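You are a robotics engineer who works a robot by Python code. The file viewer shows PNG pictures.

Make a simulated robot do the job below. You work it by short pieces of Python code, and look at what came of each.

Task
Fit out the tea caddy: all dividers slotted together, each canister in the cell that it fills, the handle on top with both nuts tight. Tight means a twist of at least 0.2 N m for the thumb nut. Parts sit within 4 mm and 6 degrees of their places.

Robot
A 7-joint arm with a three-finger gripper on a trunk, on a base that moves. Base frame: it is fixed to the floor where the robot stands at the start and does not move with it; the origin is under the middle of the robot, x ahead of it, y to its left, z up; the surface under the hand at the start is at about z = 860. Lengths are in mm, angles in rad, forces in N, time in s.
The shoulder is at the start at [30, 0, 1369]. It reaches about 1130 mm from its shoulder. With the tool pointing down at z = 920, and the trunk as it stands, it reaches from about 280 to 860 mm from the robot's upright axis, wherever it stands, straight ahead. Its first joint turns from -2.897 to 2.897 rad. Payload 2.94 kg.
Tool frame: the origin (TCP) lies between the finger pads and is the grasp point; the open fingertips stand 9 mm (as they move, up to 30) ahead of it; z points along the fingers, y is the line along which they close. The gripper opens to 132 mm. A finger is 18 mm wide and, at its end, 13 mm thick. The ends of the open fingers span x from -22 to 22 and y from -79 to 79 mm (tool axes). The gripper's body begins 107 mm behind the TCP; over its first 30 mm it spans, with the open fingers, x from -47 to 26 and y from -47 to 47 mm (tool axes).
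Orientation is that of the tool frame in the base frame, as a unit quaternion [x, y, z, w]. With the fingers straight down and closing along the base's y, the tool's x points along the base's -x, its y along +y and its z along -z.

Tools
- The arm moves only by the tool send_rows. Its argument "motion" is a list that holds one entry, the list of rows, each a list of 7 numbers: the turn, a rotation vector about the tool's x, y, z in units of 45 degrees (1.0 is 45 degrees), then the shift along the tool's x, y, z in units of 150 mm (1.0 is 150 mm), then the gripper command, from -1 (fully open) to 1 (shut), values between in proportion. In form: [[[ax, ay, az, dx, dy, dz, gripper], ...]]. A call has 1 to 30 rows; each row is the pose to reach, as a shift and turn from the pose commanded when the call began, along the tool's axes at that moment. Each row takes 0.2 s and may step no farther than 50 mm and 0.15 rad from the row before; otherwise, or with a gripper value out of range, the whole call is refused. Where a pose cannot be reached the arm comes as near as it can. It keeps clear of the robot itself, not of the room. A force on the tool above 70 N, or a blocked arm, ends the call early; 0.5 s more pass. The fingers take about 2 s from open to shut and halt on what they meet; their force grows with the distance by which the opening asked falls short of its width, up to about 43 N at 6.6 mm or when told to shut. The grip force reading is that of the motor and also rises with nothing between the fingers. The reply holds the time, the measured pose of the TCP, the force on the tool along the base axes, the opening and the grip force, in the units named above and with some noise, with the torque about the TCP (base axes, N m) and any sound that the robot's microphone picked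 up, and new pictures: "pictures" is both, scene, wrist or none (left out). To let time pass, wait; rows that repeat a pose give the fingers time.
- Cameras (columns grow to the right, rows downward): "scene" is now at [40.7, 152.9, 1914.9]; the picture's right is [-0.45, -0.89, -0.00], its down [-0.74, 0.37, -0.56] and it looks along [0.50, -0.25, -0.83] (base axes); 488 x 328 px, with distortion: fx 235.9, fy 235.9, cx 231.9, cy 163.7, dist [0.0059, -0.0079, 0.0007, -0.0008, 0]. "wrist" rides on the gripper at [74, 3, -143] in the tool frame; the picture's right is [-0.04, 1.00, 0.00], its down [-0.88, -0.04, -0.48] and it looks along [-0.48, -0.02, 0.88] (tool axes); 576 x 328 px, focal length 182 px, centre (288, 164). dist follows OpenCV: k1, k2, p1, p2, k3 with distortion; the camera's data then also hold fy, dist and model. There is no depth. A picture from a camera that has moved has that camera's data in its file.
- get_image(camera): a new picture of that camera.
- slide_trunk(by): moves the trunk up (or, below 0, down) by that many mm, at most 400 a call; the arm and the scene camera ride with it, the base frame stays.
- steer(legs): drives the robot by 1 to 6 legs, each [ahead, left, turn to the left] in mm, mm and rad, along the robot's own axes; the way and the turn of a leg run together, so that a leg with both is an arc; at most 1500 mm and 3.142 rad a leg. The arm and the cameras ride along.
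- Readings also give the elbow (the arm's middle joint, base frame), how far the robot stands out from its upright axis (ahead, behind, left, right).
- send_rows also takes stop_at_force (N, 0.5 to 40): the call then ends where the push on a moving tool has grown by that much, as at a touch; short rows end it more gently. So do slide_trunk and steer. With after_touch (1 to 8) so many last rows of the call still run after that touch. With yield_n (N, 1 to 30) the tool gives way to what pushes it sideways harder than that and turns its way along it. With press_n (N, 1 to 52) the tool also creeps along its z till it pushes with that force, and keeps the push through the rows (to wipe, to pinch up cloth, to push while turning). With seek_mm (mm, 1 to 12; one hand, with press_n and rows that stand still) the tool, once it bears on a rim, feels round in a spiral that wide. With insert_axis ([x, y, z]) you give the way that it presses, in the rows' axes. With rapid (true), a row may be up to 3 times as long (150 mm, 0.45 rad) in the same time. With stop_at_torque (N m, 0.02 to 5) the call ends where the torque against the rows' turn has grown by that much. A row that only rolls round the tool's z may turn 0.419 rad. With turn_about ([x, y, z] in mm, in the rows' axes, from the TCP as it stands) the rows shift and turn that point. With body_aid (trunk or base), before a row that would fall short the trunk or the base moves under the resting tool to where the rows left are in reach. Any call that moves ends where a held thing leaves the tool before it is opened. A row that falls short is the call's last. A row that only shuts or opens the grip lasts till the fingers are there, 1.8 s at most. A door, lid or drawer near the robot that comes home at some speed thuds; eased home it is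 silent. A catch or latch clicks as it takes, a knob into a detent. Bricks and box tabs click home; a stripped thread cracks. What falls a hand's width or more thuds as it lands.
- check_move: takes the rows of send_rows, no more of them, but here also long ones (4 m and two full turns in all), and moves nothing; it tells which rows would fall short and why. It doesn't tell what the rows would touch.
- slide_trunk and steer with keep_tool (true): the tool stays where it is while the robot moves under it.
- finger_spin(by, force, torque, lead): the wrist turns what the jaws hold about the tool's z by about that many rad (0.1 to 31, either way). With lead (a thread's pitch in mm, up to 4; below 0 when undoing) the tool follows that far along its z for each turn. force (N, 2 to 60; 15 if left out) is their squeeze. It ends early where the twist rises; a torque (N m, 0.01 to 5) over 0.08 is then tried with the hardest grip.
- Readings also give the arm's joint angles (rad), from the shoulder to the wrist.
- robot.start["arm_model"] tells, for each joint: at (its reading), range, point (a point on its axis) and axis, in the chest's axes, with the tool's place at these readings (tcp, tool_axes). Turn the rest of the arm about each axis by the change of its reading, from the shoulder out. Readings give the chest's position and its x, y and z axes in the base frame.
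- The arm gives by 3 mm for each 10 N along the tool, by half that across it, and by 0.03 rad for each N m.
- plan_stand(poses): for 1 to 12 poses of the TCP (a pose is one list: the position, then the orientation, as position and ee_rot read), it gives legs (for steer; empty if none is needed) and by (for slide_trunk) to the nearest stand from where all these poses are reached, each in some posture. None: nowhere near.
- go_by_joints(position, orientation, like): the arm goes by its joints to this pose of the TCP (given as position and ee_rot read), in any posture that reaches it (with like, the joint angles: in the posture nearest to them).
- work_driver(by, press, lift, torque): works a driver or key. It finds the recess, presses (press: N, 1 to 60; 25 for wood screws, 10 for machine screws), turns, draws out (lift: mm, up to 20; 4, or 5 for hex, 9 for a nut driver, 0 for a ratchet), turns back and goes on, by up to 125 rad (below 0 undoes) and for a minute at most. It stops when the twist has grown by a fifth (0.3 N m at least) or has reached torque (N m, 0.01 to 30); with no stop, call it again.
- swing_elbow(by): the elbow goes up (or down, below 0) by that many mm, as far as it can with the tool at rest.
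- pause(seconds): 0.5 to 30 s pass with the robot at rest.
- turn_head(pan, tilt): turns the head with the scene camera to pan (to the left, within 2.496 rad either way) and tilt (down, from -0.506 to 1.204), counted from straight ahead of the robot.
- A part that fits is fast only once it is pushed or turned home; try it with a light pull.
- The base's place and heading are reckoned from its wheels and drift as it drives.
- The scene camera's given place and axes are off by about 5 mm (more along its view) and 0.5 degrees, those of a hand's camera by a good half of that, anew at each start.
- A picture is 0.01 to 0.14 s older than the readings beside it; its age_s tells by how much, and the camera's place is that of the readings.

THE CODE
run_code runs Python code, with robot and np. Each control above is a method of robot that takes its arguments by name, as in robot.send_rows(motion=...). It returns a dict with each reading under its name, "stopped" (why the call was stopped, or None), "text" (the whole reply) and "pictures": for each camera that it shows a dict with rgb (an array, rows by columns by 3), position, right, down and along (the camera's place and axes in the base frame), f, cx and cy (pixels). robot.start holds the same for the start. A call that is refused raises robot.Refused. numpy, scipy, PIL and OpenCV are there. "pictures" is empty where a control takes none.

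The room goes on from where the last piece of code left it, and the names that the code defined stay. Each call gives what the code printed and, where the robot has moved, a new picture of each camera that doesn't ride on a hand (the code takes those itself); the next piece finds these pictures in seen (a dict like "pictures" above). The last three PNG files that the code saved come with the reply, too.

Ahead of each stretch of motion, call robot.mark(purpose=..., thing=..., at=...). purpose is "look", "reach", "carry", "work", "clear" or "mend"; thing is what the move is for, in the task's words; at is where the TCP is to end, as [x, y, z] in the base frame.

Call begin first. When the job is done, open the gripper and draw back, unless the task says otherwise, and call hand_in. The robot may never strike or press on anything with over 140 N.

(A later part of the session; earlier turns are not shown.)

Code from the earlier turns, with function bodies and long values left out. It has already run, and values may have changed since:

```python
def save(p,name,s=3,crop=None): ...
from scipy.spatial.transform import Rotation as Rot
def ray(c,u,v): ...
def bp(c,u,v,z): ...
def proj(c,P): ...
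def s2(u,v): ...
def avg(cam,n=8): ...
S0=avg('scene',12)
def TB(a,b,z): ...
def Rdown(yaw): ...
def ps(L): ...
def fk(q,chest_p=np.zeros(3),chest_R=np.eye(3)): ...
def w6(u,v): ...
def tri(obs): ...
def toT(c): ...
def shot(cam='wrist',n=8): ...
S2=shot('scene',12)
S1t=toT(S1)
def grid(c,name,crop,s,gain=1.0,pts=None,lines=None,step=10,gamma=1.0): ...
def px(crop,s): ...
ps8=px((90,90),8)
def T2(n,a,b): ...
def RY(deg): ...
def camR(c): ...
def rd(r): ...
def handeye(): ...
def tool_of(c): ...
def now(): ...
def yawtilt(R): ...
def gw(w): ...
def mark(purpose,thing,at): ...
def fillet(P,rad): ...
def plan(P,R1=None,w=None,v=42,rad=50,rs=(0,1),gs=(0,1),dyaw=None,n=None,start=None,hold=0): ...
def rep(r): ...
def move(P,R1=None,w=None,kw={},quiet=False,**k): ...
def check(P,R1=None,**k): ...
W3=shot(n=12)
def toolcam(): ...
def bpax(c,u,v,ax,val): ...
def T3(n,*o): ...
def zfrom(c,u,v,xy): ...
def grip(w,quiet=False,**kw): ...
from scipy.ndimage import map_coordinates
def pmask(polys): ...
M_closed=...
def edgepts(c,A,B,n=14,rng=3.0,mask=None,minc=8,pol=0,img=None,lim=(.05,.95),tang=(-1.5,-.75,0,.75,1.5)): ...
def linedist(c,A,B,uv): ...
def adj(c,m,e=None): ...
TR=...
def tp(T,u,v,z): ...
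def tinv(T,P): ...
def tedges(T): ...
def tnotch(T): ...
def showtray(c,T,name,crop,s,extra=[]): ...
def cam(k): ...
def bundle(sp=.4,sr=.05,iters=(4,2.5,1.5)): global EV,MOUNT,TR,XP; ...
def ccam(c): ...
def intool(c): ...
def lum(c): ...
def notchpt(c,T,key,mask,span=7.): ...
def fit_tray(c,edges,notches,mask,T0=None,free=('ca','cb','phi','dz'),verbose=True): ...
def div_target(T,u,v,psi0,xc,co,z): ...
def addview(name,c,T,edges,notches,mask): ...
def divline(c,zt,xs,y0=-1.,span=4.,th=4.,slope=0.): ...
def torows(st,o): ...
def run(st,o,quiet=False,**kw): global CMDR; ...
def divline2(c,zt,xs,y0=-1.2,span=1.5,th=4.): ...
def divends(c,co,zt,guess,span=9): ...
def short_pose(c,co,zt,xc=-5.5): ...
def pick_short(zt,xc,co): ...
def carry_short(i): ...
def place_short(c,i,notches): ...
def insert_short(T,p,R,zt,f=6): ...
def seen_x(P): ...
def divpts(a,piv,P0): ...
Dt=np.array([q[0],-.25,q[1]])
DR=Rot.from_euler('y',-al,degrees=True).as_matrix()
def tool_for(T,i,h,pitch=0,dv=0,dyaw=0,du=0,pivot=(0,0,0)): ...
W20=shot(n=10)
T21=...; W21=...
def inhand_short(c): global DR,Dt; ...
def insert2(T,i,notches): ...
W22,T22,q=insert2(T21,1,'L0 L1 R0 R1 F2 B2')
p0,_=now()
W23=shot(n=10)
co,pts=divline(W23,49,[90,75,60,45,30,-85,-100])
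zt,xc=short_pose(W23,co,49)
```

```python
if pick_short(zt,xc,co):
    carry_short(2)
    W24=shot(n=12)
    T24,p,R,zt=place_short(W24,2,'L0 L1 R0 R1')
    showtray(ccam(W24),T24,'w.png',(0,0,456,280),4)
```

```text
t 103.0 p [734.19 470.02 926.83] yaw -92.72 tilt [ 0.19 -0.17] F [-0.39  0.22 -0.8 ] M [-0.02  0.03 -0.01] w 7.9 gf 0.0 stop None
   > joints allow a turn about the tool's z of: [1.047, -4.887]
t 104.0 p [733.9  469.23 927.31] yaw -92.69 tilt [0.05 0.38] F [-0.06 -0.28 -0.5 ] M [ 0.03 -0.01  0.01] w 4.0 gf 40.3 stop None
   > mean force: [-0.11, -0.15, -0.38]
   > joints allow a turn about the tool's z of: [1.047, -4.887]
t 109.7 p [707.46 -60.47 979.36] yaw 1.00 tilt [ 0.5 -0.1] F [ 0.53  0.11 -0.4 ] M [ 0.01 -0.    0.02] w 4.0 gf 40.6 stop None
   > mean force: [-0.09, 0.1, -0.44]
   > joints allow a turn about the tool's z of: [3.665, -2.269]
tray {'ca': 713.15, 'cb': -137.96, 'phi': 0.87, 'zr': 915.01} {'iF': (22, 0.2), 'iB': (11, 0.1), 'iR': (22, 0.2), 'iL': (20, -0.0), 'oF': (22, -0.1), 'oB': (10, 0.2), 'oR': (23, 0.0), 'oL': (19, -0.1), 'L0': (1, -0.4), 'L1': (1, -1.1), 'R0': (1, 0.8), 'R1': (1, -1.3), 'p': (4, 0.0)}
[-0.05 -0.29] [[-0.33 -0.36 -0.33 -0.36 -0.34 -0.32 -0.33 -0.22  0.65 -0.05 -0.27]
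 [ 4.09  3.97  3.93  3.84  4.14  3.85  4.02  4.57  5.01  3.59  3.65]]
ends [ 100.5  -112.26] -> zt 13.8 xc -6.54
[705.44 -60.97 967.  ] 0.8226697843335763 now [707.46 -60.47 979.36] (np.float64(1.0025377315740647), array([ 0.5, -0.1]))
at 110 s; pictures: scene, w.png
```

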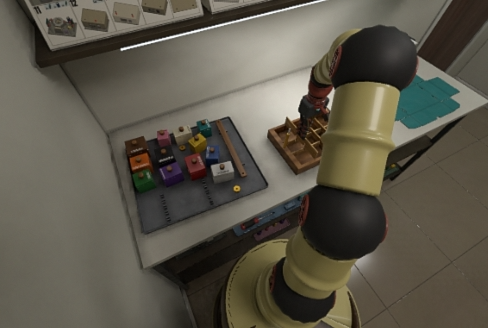

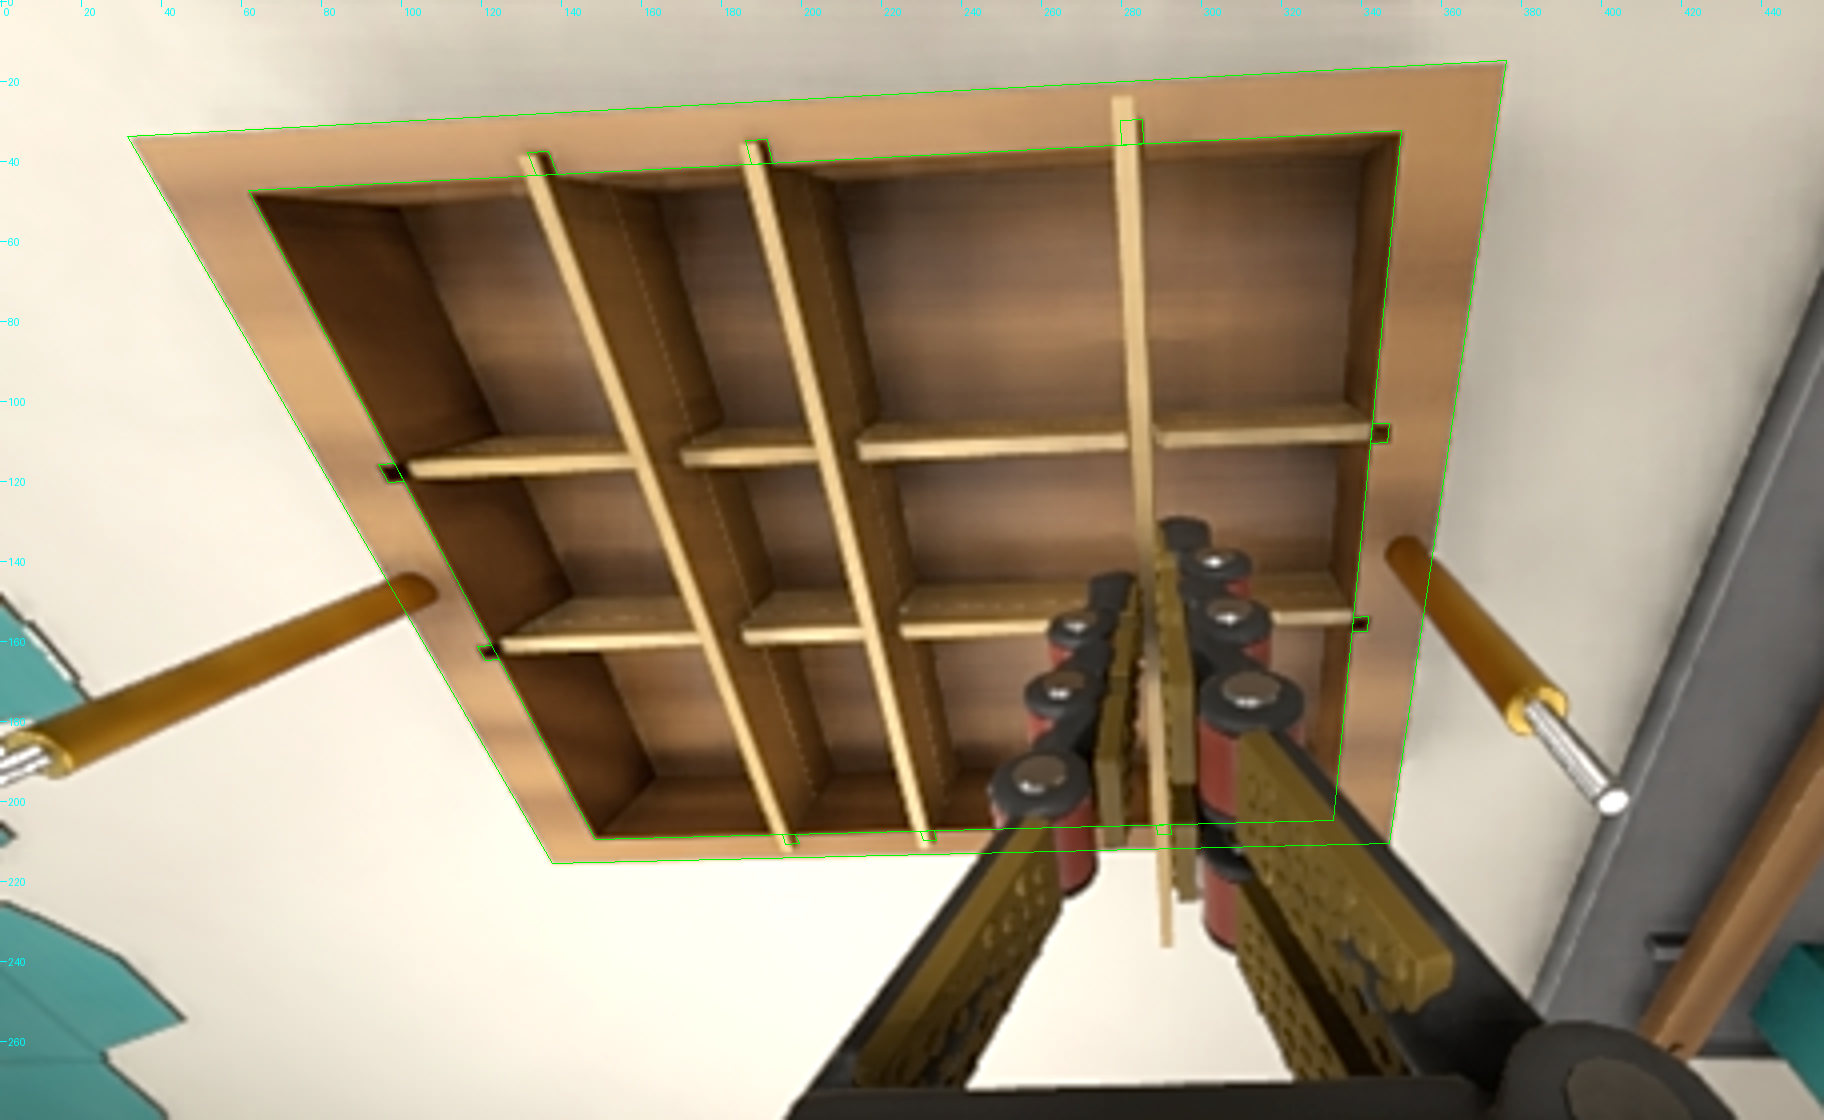

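```python
co=inhand_short(W24)
W25,T25,q=insert2(T24,2,'L0 L1 R0 R1')
showtray(ccam(W25),T25,'w.png',(0,0,456,290),4)
```

```text
ends [ 100.5  -112.26] -> zt 13.8 xc -6.54
tray {'ca': 714.48, 'cb': -137.8, 'phi': 0.84, 'zr': 915.24} {'iF': (22, 0.2), 'iB': (11, -0.1), 'iR': (22, 0.1), 'iL': (20, -0.0), 'oF': (22, -0.1), 'oB': (10, -0.0), 'oR': (23, -0.1), 'oL': (21, 0.0), 'L0': (1, -0.1), 'L1': (1, -0.1), 'R0': (1, 0.9), 'R1': (1, -1.3), 'p': (4, 0.0)}
left to correct [-0.1  -0.58  0.1 ] 0.3419637366647131
t 114.3 p [705.41 -61.55 968.04] yaw 0.93 tilt [ 0.07 -1.99] F [0.01 0.72 0.  ] M [ 0.03  0.01 -0.02] w 4.0 gf 40.5 stop stopped in row 15: the force on the tool changed by as much as was asked; the commanded pose now lies on the row's line, as far along as the tool got
   > joints allow a turn about the tool's z of: [3.665, -2.269]
   > stopped in row 15: the force on the tool changed by as much as was asked; the commanded pose now lies on the row's line, as far along as the tool got
tray {'ca': 714.01, 'cb': -138.3, 'phi': 0.83, 'zr': 915.79} {'iF': (22, 0.2), 'iB': (11, -0.0), 'iR': (23, 0.2), 'iL': (20, -0.1), 'oF': (22, -0.0), 'oB': (10, 0.1), 'oR': (23, 0.1), 'oL': (20, 0.0), 'L0': (1, -1.5), 'L1': (1, -1.0), 'R0': (1, 1.0), 'R1': (1, -0.8), 'p': (4, -0.0)}
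divider top [-0.48 76.58 38.71] [ 100.06 -114.66]
at 114 s; pictures: scene, w.png
```

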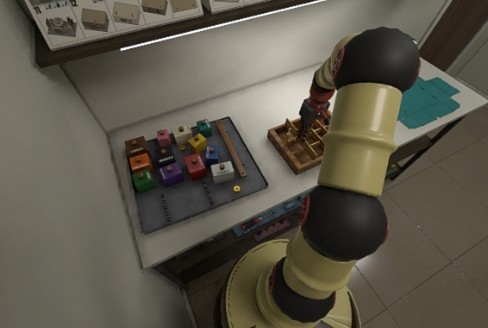

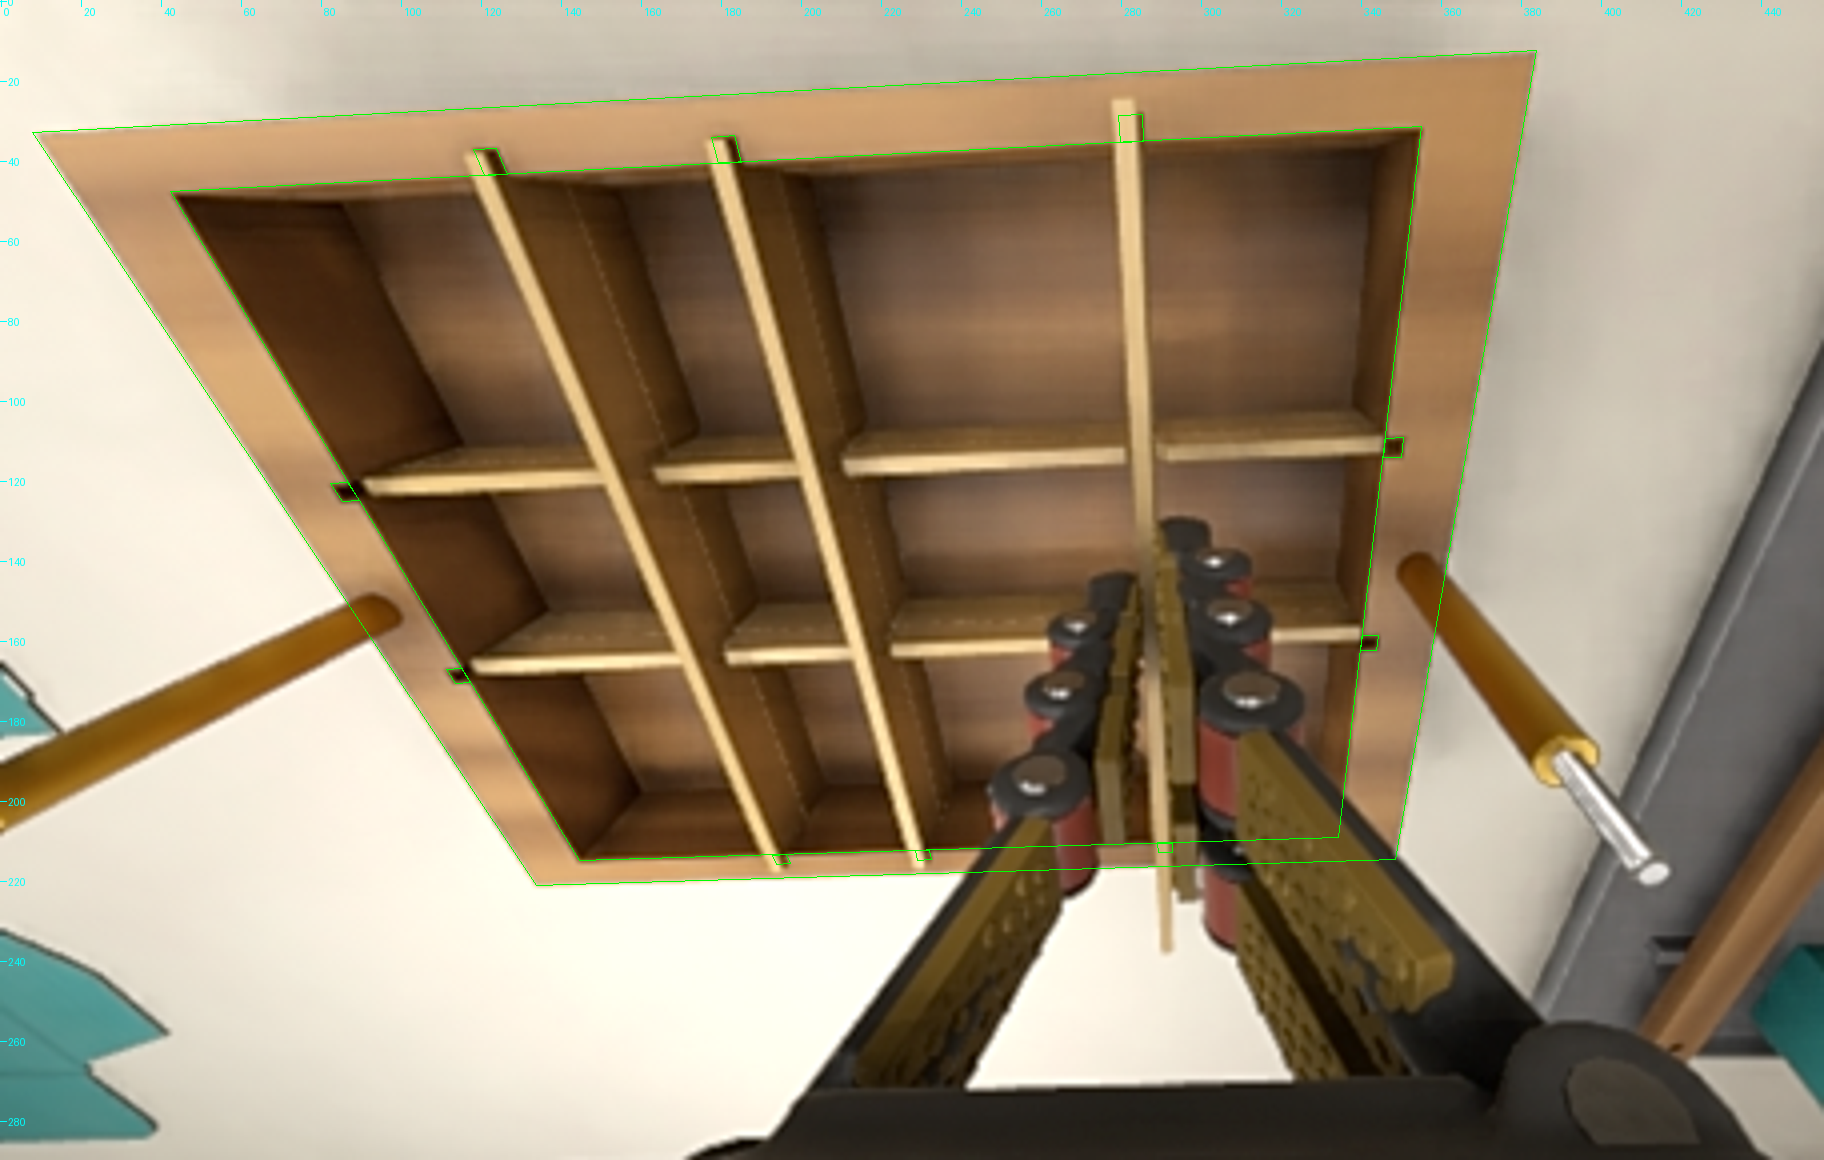

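```python
k=ccam(W25)
grid(W25,'w.png',(105,25,195,55),16,1.2); grid(W25,'w2.png',(180,195,240,228),20,1.2)
for name,c,T in (('W24',W24,T24),('W25',W25,T25)):
  k=ccam(c)
  for i in (0,1):
    # height from the top face's centre line, then the ends
    best=[]
    for h in np.arange(2,9.1,.5):
        I=lum(c); us=np.r_[np.linspace(-95,-45,12),np.linspace(-25,15,8),np.linspace(35,95,10)]; sc=0
        for dv in (-1,0,1):
            uv=proj(k,[tp(T,u,TR['gv%d'%i]+dv,T['zr']+h) for u in us]); sc+=map_coordinates(I,[uv[:,1],uv[:,0]],order=3).mean()
        best.append((sc,h))
    h=max(best)[1]; out=[]
    for s_ in (-1,1):
        us=s_*np.arange(102,113,.05); uv=proj(k,[tp(T,u,TR['gv%d'%i],T['zr']+h) for u in us]); pr=map_coordinates(lum(c),[uv[:,1],uv[:,0]],order=3); g=-np.gradient(pr); out.append(us[np.argmax(g)])
    print(name,i,h,np.array(out))
```

```text
W24 0 4.5 [-107.6   108.45]
W24 1 5.5 [-107.5   107.35]
W25 0 4.5 [-107.65  107.85]
W25 1 5.0 [-107.8  107.4]
at 114 s; pictures: w.png, w2.png
```

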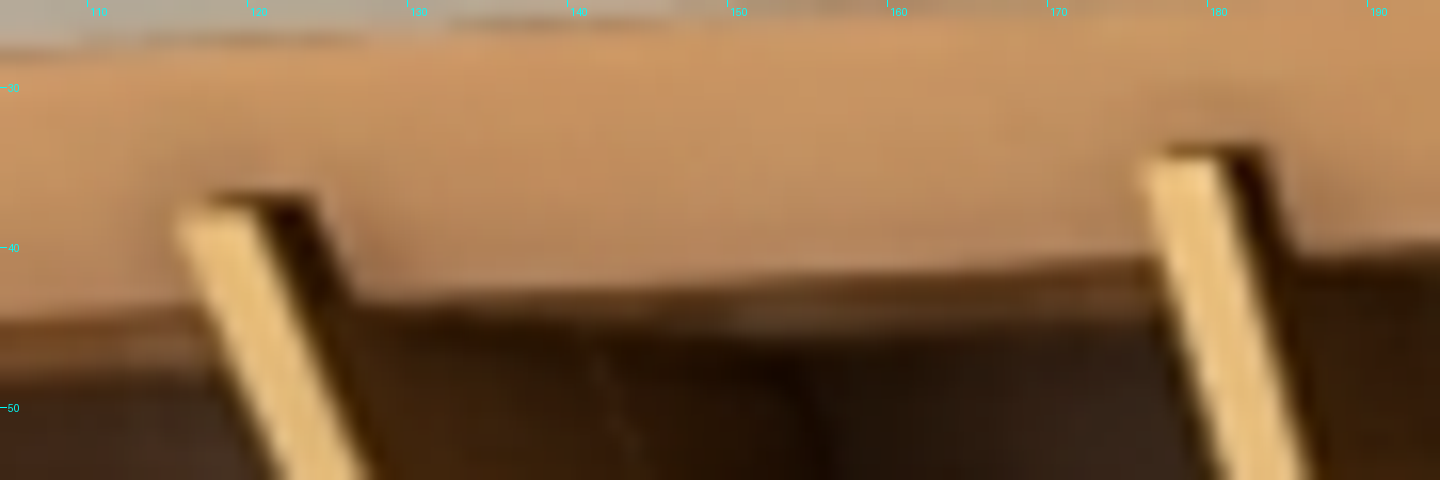

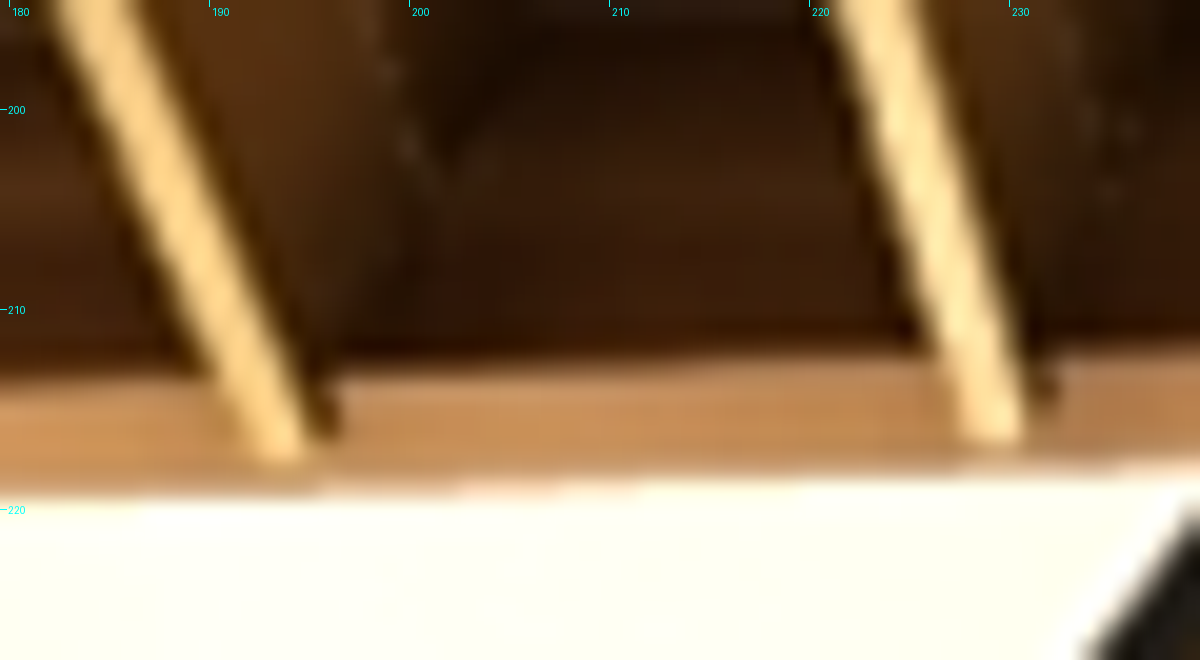

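```python
LS=215.2
co,pts=divline2(W25,12.5,[92,80,70,60,50,40,-55,-85,-95,-104],y0=-.4); print(co*[57.3,1])
al=1.0; zt=14.4
DR=Rot.from_euler('z',np.arctan(co[0])).as_matrix()@Rot.from_euler('y',-al,degrees=True).as_matrix(); Dt=np.array([100.6-107.6,np.polyval(co,-7),zt])
p0,Rn=now()
for nm,P in dict(fb=(-107.6,0,44),nb=(107.6,0,44)).items(): print(nm,tinv(T25,p0+Rn@(Dt+DR@P))-[0,0,T25['zr']])
def rowsfor(T,i,seq): return [(*tool_for(T,i,h,pitch=pp,dv=0,dyaw=y,du=-44*np.sin(np.radians(pp))-.6*min(1,max(h-20,0)/10),pivot=(107,0,43)),1.0) for h,pp,y in seq]
mark('mend','third short divider',tool_for(T25,2,30)[0])
seq=[(41,2.4,0),(42,2,0),(42,1.8,0),(41,1.8,0),(40.3,1.8,.2),(39.8,1.8,.4),(39.5,1.8,.2),(39.2,1.8,-.1),(38.9,1.8,-.4),(38.6,1.8,-.3),(38.2,1.8,0),(37,1.6,0),(35.5,1.2,0),(33.5,.6,0),(30,0,0),(25,0,0),(20,0,0),(15,0,0),(10,0,0),(6,0,0),(3,0,0),(0,0,0)]
r=run(now(),rowsfor(T25,2,seq),stop_at_force=4)
W26=shot(n=8); T26=fit_tray(W26,'iF iB iR iL oF oB oR oL'.split(),'L0 L1 R0 R1'.split(),M_closed,T0=T25); p0,Rn=now(); print('divider top',tinv(T26,p0+Rn@Dt)-[0,0,T26['zr']],divends(W26,co,12.5,[101,-114]))
showtray(ccam(W26),T26,'w.png',(0,0,456,290),4)
```

```text
[ 0.02 -0.3 ]
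fb [109.75  76.66  -0.21]
nb [-105.15   76.36  -11.45]
t 119.3 p [705.21 -61.56 935.02] yaw 0.92 tilt [-0.1   1.41] F [ 1.47 -0.59  0.6 ] M [-0.    0.02 -0.01] w 4.0 gf 40.5 stop stopped in row 22: the force on the tool changed by as much as was asked; the commanded pose now lies on the row's line, as far along as the tool got
   > joints allow a turn about the tool's z of: [3.665, -2.269]
   > stopped in row 22: the force on the tool changed by as much as was asked; the commanded pose now lies on the row's line, as far along as the tool got
tray {'ca': 713.7, 'cb': -138.24, 'phi': 0.89, 'zr': 915.09} {'iF': (22, 0.2), 'iB': (10, -0.2), 'iR': (23, 0.2), 'iL': (18, -0.1), 'oF': (20, -0.0), 'oB': (10, -0.0), 'oR': (19, 0.1), 'oL': (18, -0.0), 'L0': (1, -0.2), 'L1': (1, -1.5), 'R0': (1, -0.1), 'R1': (1, -0.1), 'p': (4, -0.0)}
divider top [-0.66 76.52  5.37] [ 100.08 -118.14]
at 119 s; pictures: scene, w.png
```

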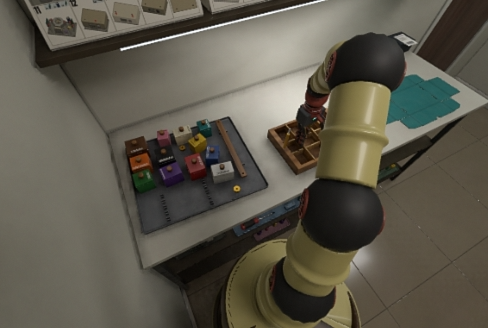

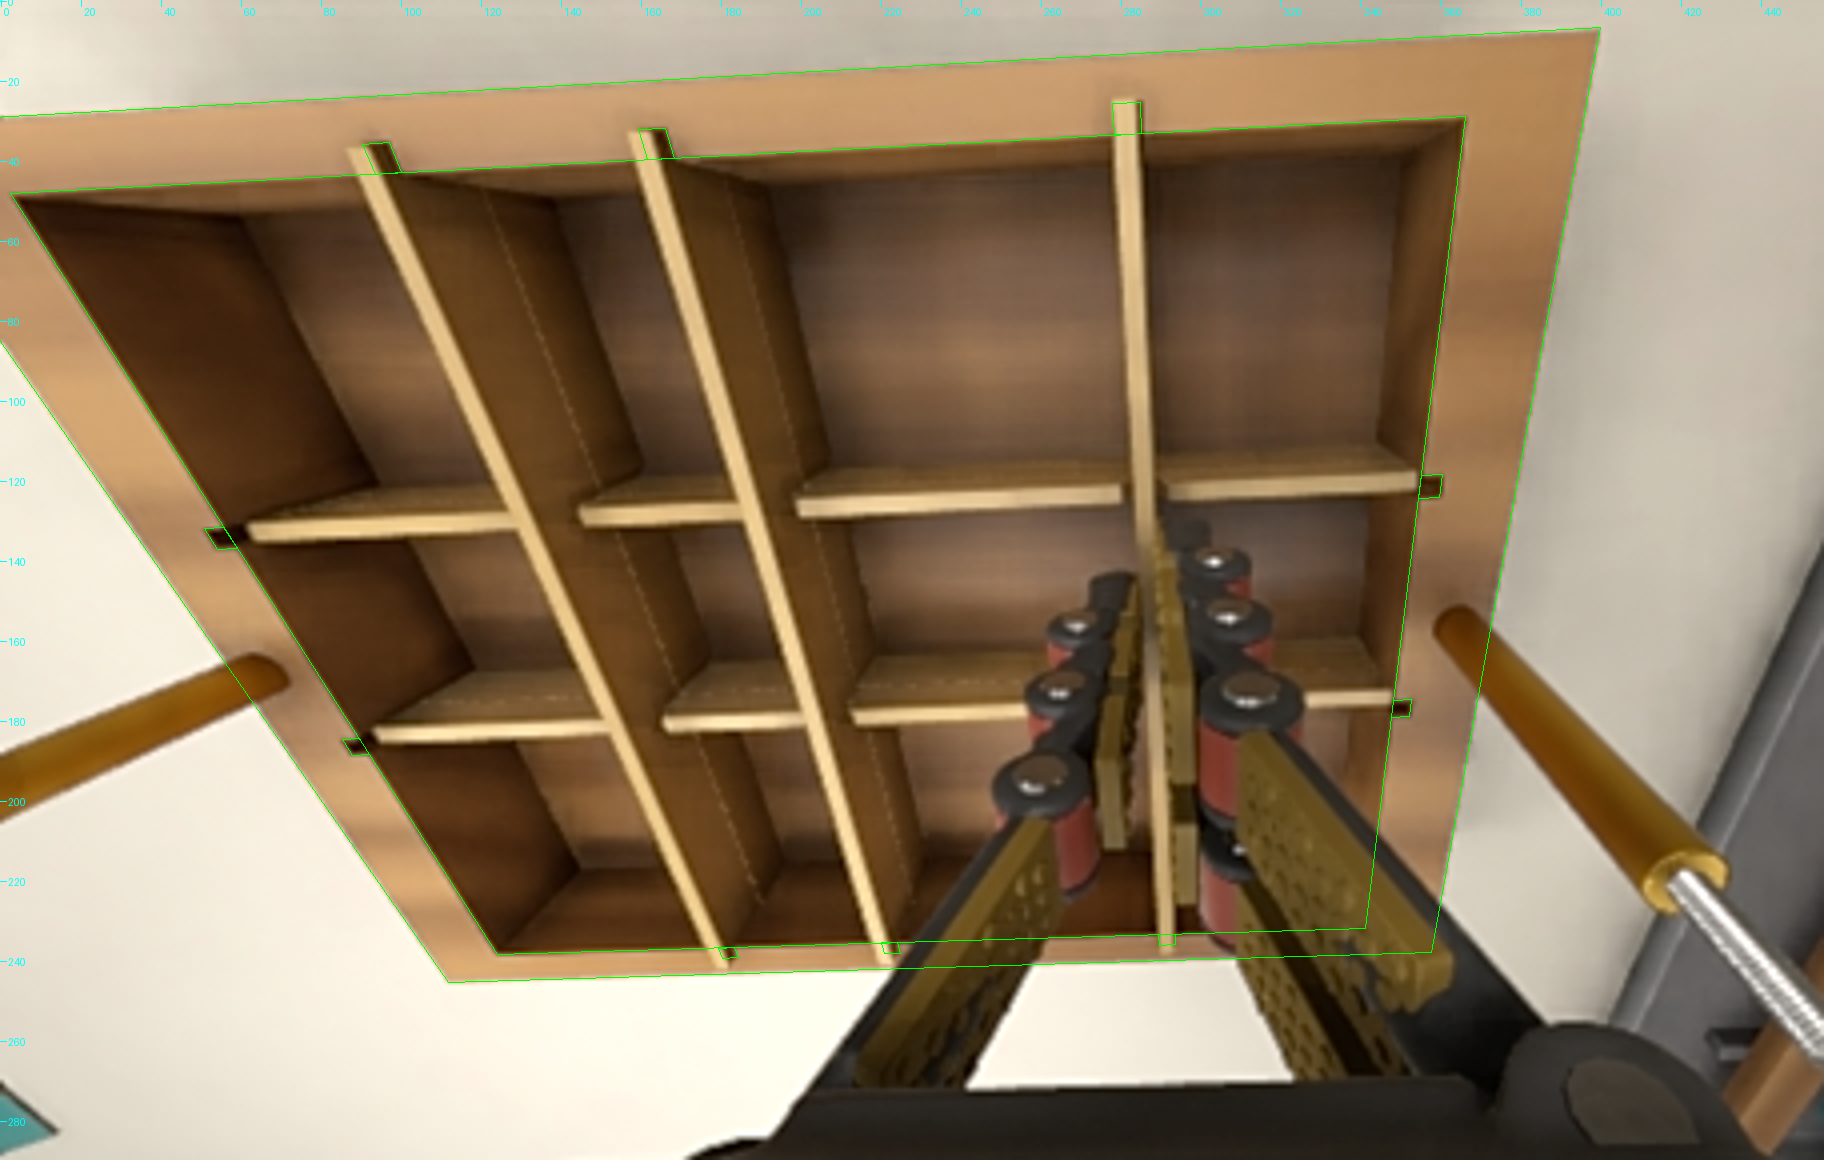

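```python
p3=px((0,0),3)
PK=dict(purple=(W23,[(962,280),(1155,250),(1130,470),(975,490)]),black=(W23,[(1250,255),(1505,242),(1420,455),(1200,462)]),cream=(W23,[(1462,520),(1582,517),(1487,662),(1385,668)]),
 yellow=(W23,[(1197,650),(1307,620),(1313,705),(1210,740)]),teal=(W23,[(1330,715),(1458,720),(1405,793),(1305,790)]),white=(W23,[(820,700),(933,707),(912,810),(816,806)]),
 red=(W20,[(362,110),(665,93),(707,342),(455,352)]),brown=(W20,[(168,668),(335,660),(418,777),(268,783)]),orange=(W20,[(395,668),(528,662),(580,765),(450,770)]),green=(W3,[(465,612),(570,602),(612,688),(515,692)]),
 pink=(S2,[(535,328),(622,316),(636,380),(545,395)]),blue=(S2,[(940,440),(1035,440),(1030,535),(925,545)]))
print(tri([(ccam(W23),*p3(1067,398)),(ccam(W20),*p3(608,555)),(ccam(W3),*p3(462,492))]),tri([(ccam(W23),*p3(975,490)),(ccam(W20),*p3(675,425))]),tri([(ccam(W23),*p3(1200,462)),(ccam(W20),*p3(455,455))]),tri([(ccam(W23),*p3(1420,455)),(ccam(W20),*p3(248,462))]))
CAN={}
for n,(c,pp) in PK.items():
    k=c if c is S2 else ccam(c); f=ps8 if c is S2 else p3
    Q=np.array([bp(k,*f(*q),932)[:2] for q in pp]); e1=(Q[1]-Q[0]+Q[2]-Q[3])/2; e2=(Q[3]-Q[0]+Q[2]-Q[1])/2
    y=np.degrees(np.arctan2(e1[1],e1[0])); CAN[n]=dict(a=Q.mean(0)[0],b=Q.mean(0)[1],yaw=y,d=np.linalg.norm(e1),w=np.linalg.norm(e2),z=932.)
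    print(n,{k_:round(float(v),1) for k_,v in CAN[n].items()},round(np.degrees(np.arctan2(e2[1],e2[0]))))
```

```text
(array([796.56, 483.32, 946.75]), [[1.4, 0.7], [0.6, -0.3], [0.9, 0.3]]) (array([770.41, 445.61, 928.83]), [[-0.6, -0.2], [-0.7, -0.0]]) (array([849.26, 449.83, 928.45]), [[-0.8, -0.3], [-1.0, 0.1]]) (array([923.91, 446.19, 928.16]), [[-2.1, -0.7], [-2.4, 0.4]])
purple {'a': 795.8, 'b': 484.2, 'yaw': 3.3, 'd': 54.7, 'w': 71.1, 'z': 932.0} -87
black {'a': 885.0, 'b': 482.6, 'yaw': -2.8, 'd': 72.9, 'w': 66.6, 'z': 932.0} -90
cream {'a': 968.0, 'b': 381.0, 'yaw': -1.7, 'd': 42.2, 'w': 73.4, 'z': 932.0} -91
yellow {'a': 893.3, 'b': 340.7, 'yaw': 22.1, 'd': 44.4, 'w': 57.9, 'z': 932.0} -73
teal {'a': 961.8, 'b': 284.3, 'yaw': -7.7, 'd': 55.3, 'w': 54.9, 'z': 932.0} -90
white {'a': 720.1, 'b': 302.0, 'yaw': -9.3, 'd': 50.8, 'w': 78.7, 'z': 932.0} -99
red {'a': 789.0, 'b': 386.2, 'yaw': 177.3, 'd': 77.8, 'w': 61.7, 'z': 932.0} 87
brown {'a': 975.3, 'b': 572.5, 'yaw': 178.3, 'd': 74.0, 'w': 77.7, 'z': 932.0} 87
orange {'a': 887.7, 'b': 576.1, 'yaw': 178.1, 'd': 60.5, 'w': 67.6, 'z': 932.0} 87
green {'a': 810.3, 'b': 584.7, 'yaw': 179.9, 'd': 54.6, 'w': 59.2, 'z': 932.0} 92
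pink {'a': 984.8, 'b': 452.0, 'yaw': -104.1, 'd': 47.1, 'w': 48.4, 'z': 932.0} 171
blue {'a': 808.6, 'b': 295.4, 'yaw': -112.3, 'd': 50.9, 'w': 63.9, 'z': 932.0} 152
at 119 s; pictures: none, as the robot has not moved
```

```python
FD=dict(brown=178,orange=178,black=178,white=171,purple=93,green=-90,red=-93,cream=-92,teal=-95,yellow=110,blue=66,pink=-12)
CELL=dict(red=(0,2),orange=(0,0),yellow=(0,1),green=(0,3),blue=(1,0),pink=(1,1),white=(1,2),teal=(1,3),black=(2,0),cream=(2,1),brown=(2,2),purple=(2,3))
def cell(n,T=None):
    T=T or TR; U=[-T['hu']-2,T['gu0'],T['gu1'],T['hu']+2]; V=[-T['hv']-2,T['gv0'],T['gv1'],T['gv2'],T['hv']+2]; i,j=CELL[n]
    return (U[i]+U[i+1])/2,(V[j]+V[j+1])/2,U[i+1]-U[i]-4,V[j+1]-V[j]-4
for n in CAN:
    u,v,d,w=cell(n); CAN[n].update(yaw=FD[n]-180.,d=d-6,w=w-6,z=929.,zb=870.)
def bcorn(B,z=None,ins=0):
    f=np.radians(B['yaw']); e1=np.array([np.cos(f),np.sin(f),0]); e2=np.array([-np.sin(f),np.cos(f),0]); o=np.array([B['a'],B['b'],B['z'] if z is None else z])
    return np.array([o+i*(B['d']/2-ins)*e1+j*(B['w']/2-ins)*e2 for i,j in ((-1,-1),(1,-1),(1,1),(-1,1))])
def blines(k,B):
    T_=bcorn(B); Bo=bcorn(B,B['zb']); L=[proj(k,np.r_[T_,T_[:1]])]
    for i in range(4):
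        nrm=(T_[i]+T_[(i+1)%4])/2-T_.mean(0)
        if nrm@(k['position']-T_[i])>0: L+=[proj(k,[T_[i],Bo[i],Bo[(i+1)%4],T_[(i+1)%4]])]
    return L
for nm,c,crop in (('w.png',W23,(260,0,576,280)),('w2.png',W20,(0,0,300,280))):
    k=ccam(c); grid(c,nm,crop,5,1.4,lines=sum([blines(k,B) for B in CAN.values() if (bcorn(B)-k['position']).dot(k['along']).min()>30],[]),step=50)
from PIL import Image as I_
a=grid(S1t,None,(70,80,180,135),8,1.5); b=grid(S2,None,(25,25,135,80),8,1.5); c_=grid(toT(S0),None,(135,15,245,70),8,1.5)
im=I_.new('RGB',(880,1320)); im.paste(a,(0,0)); im.paste(b,(0,440)); im.paste(c_,(0,880)); im.save('s.png')
```

```text
at 119 s; pictures: w.png, w2.png, s.png
```

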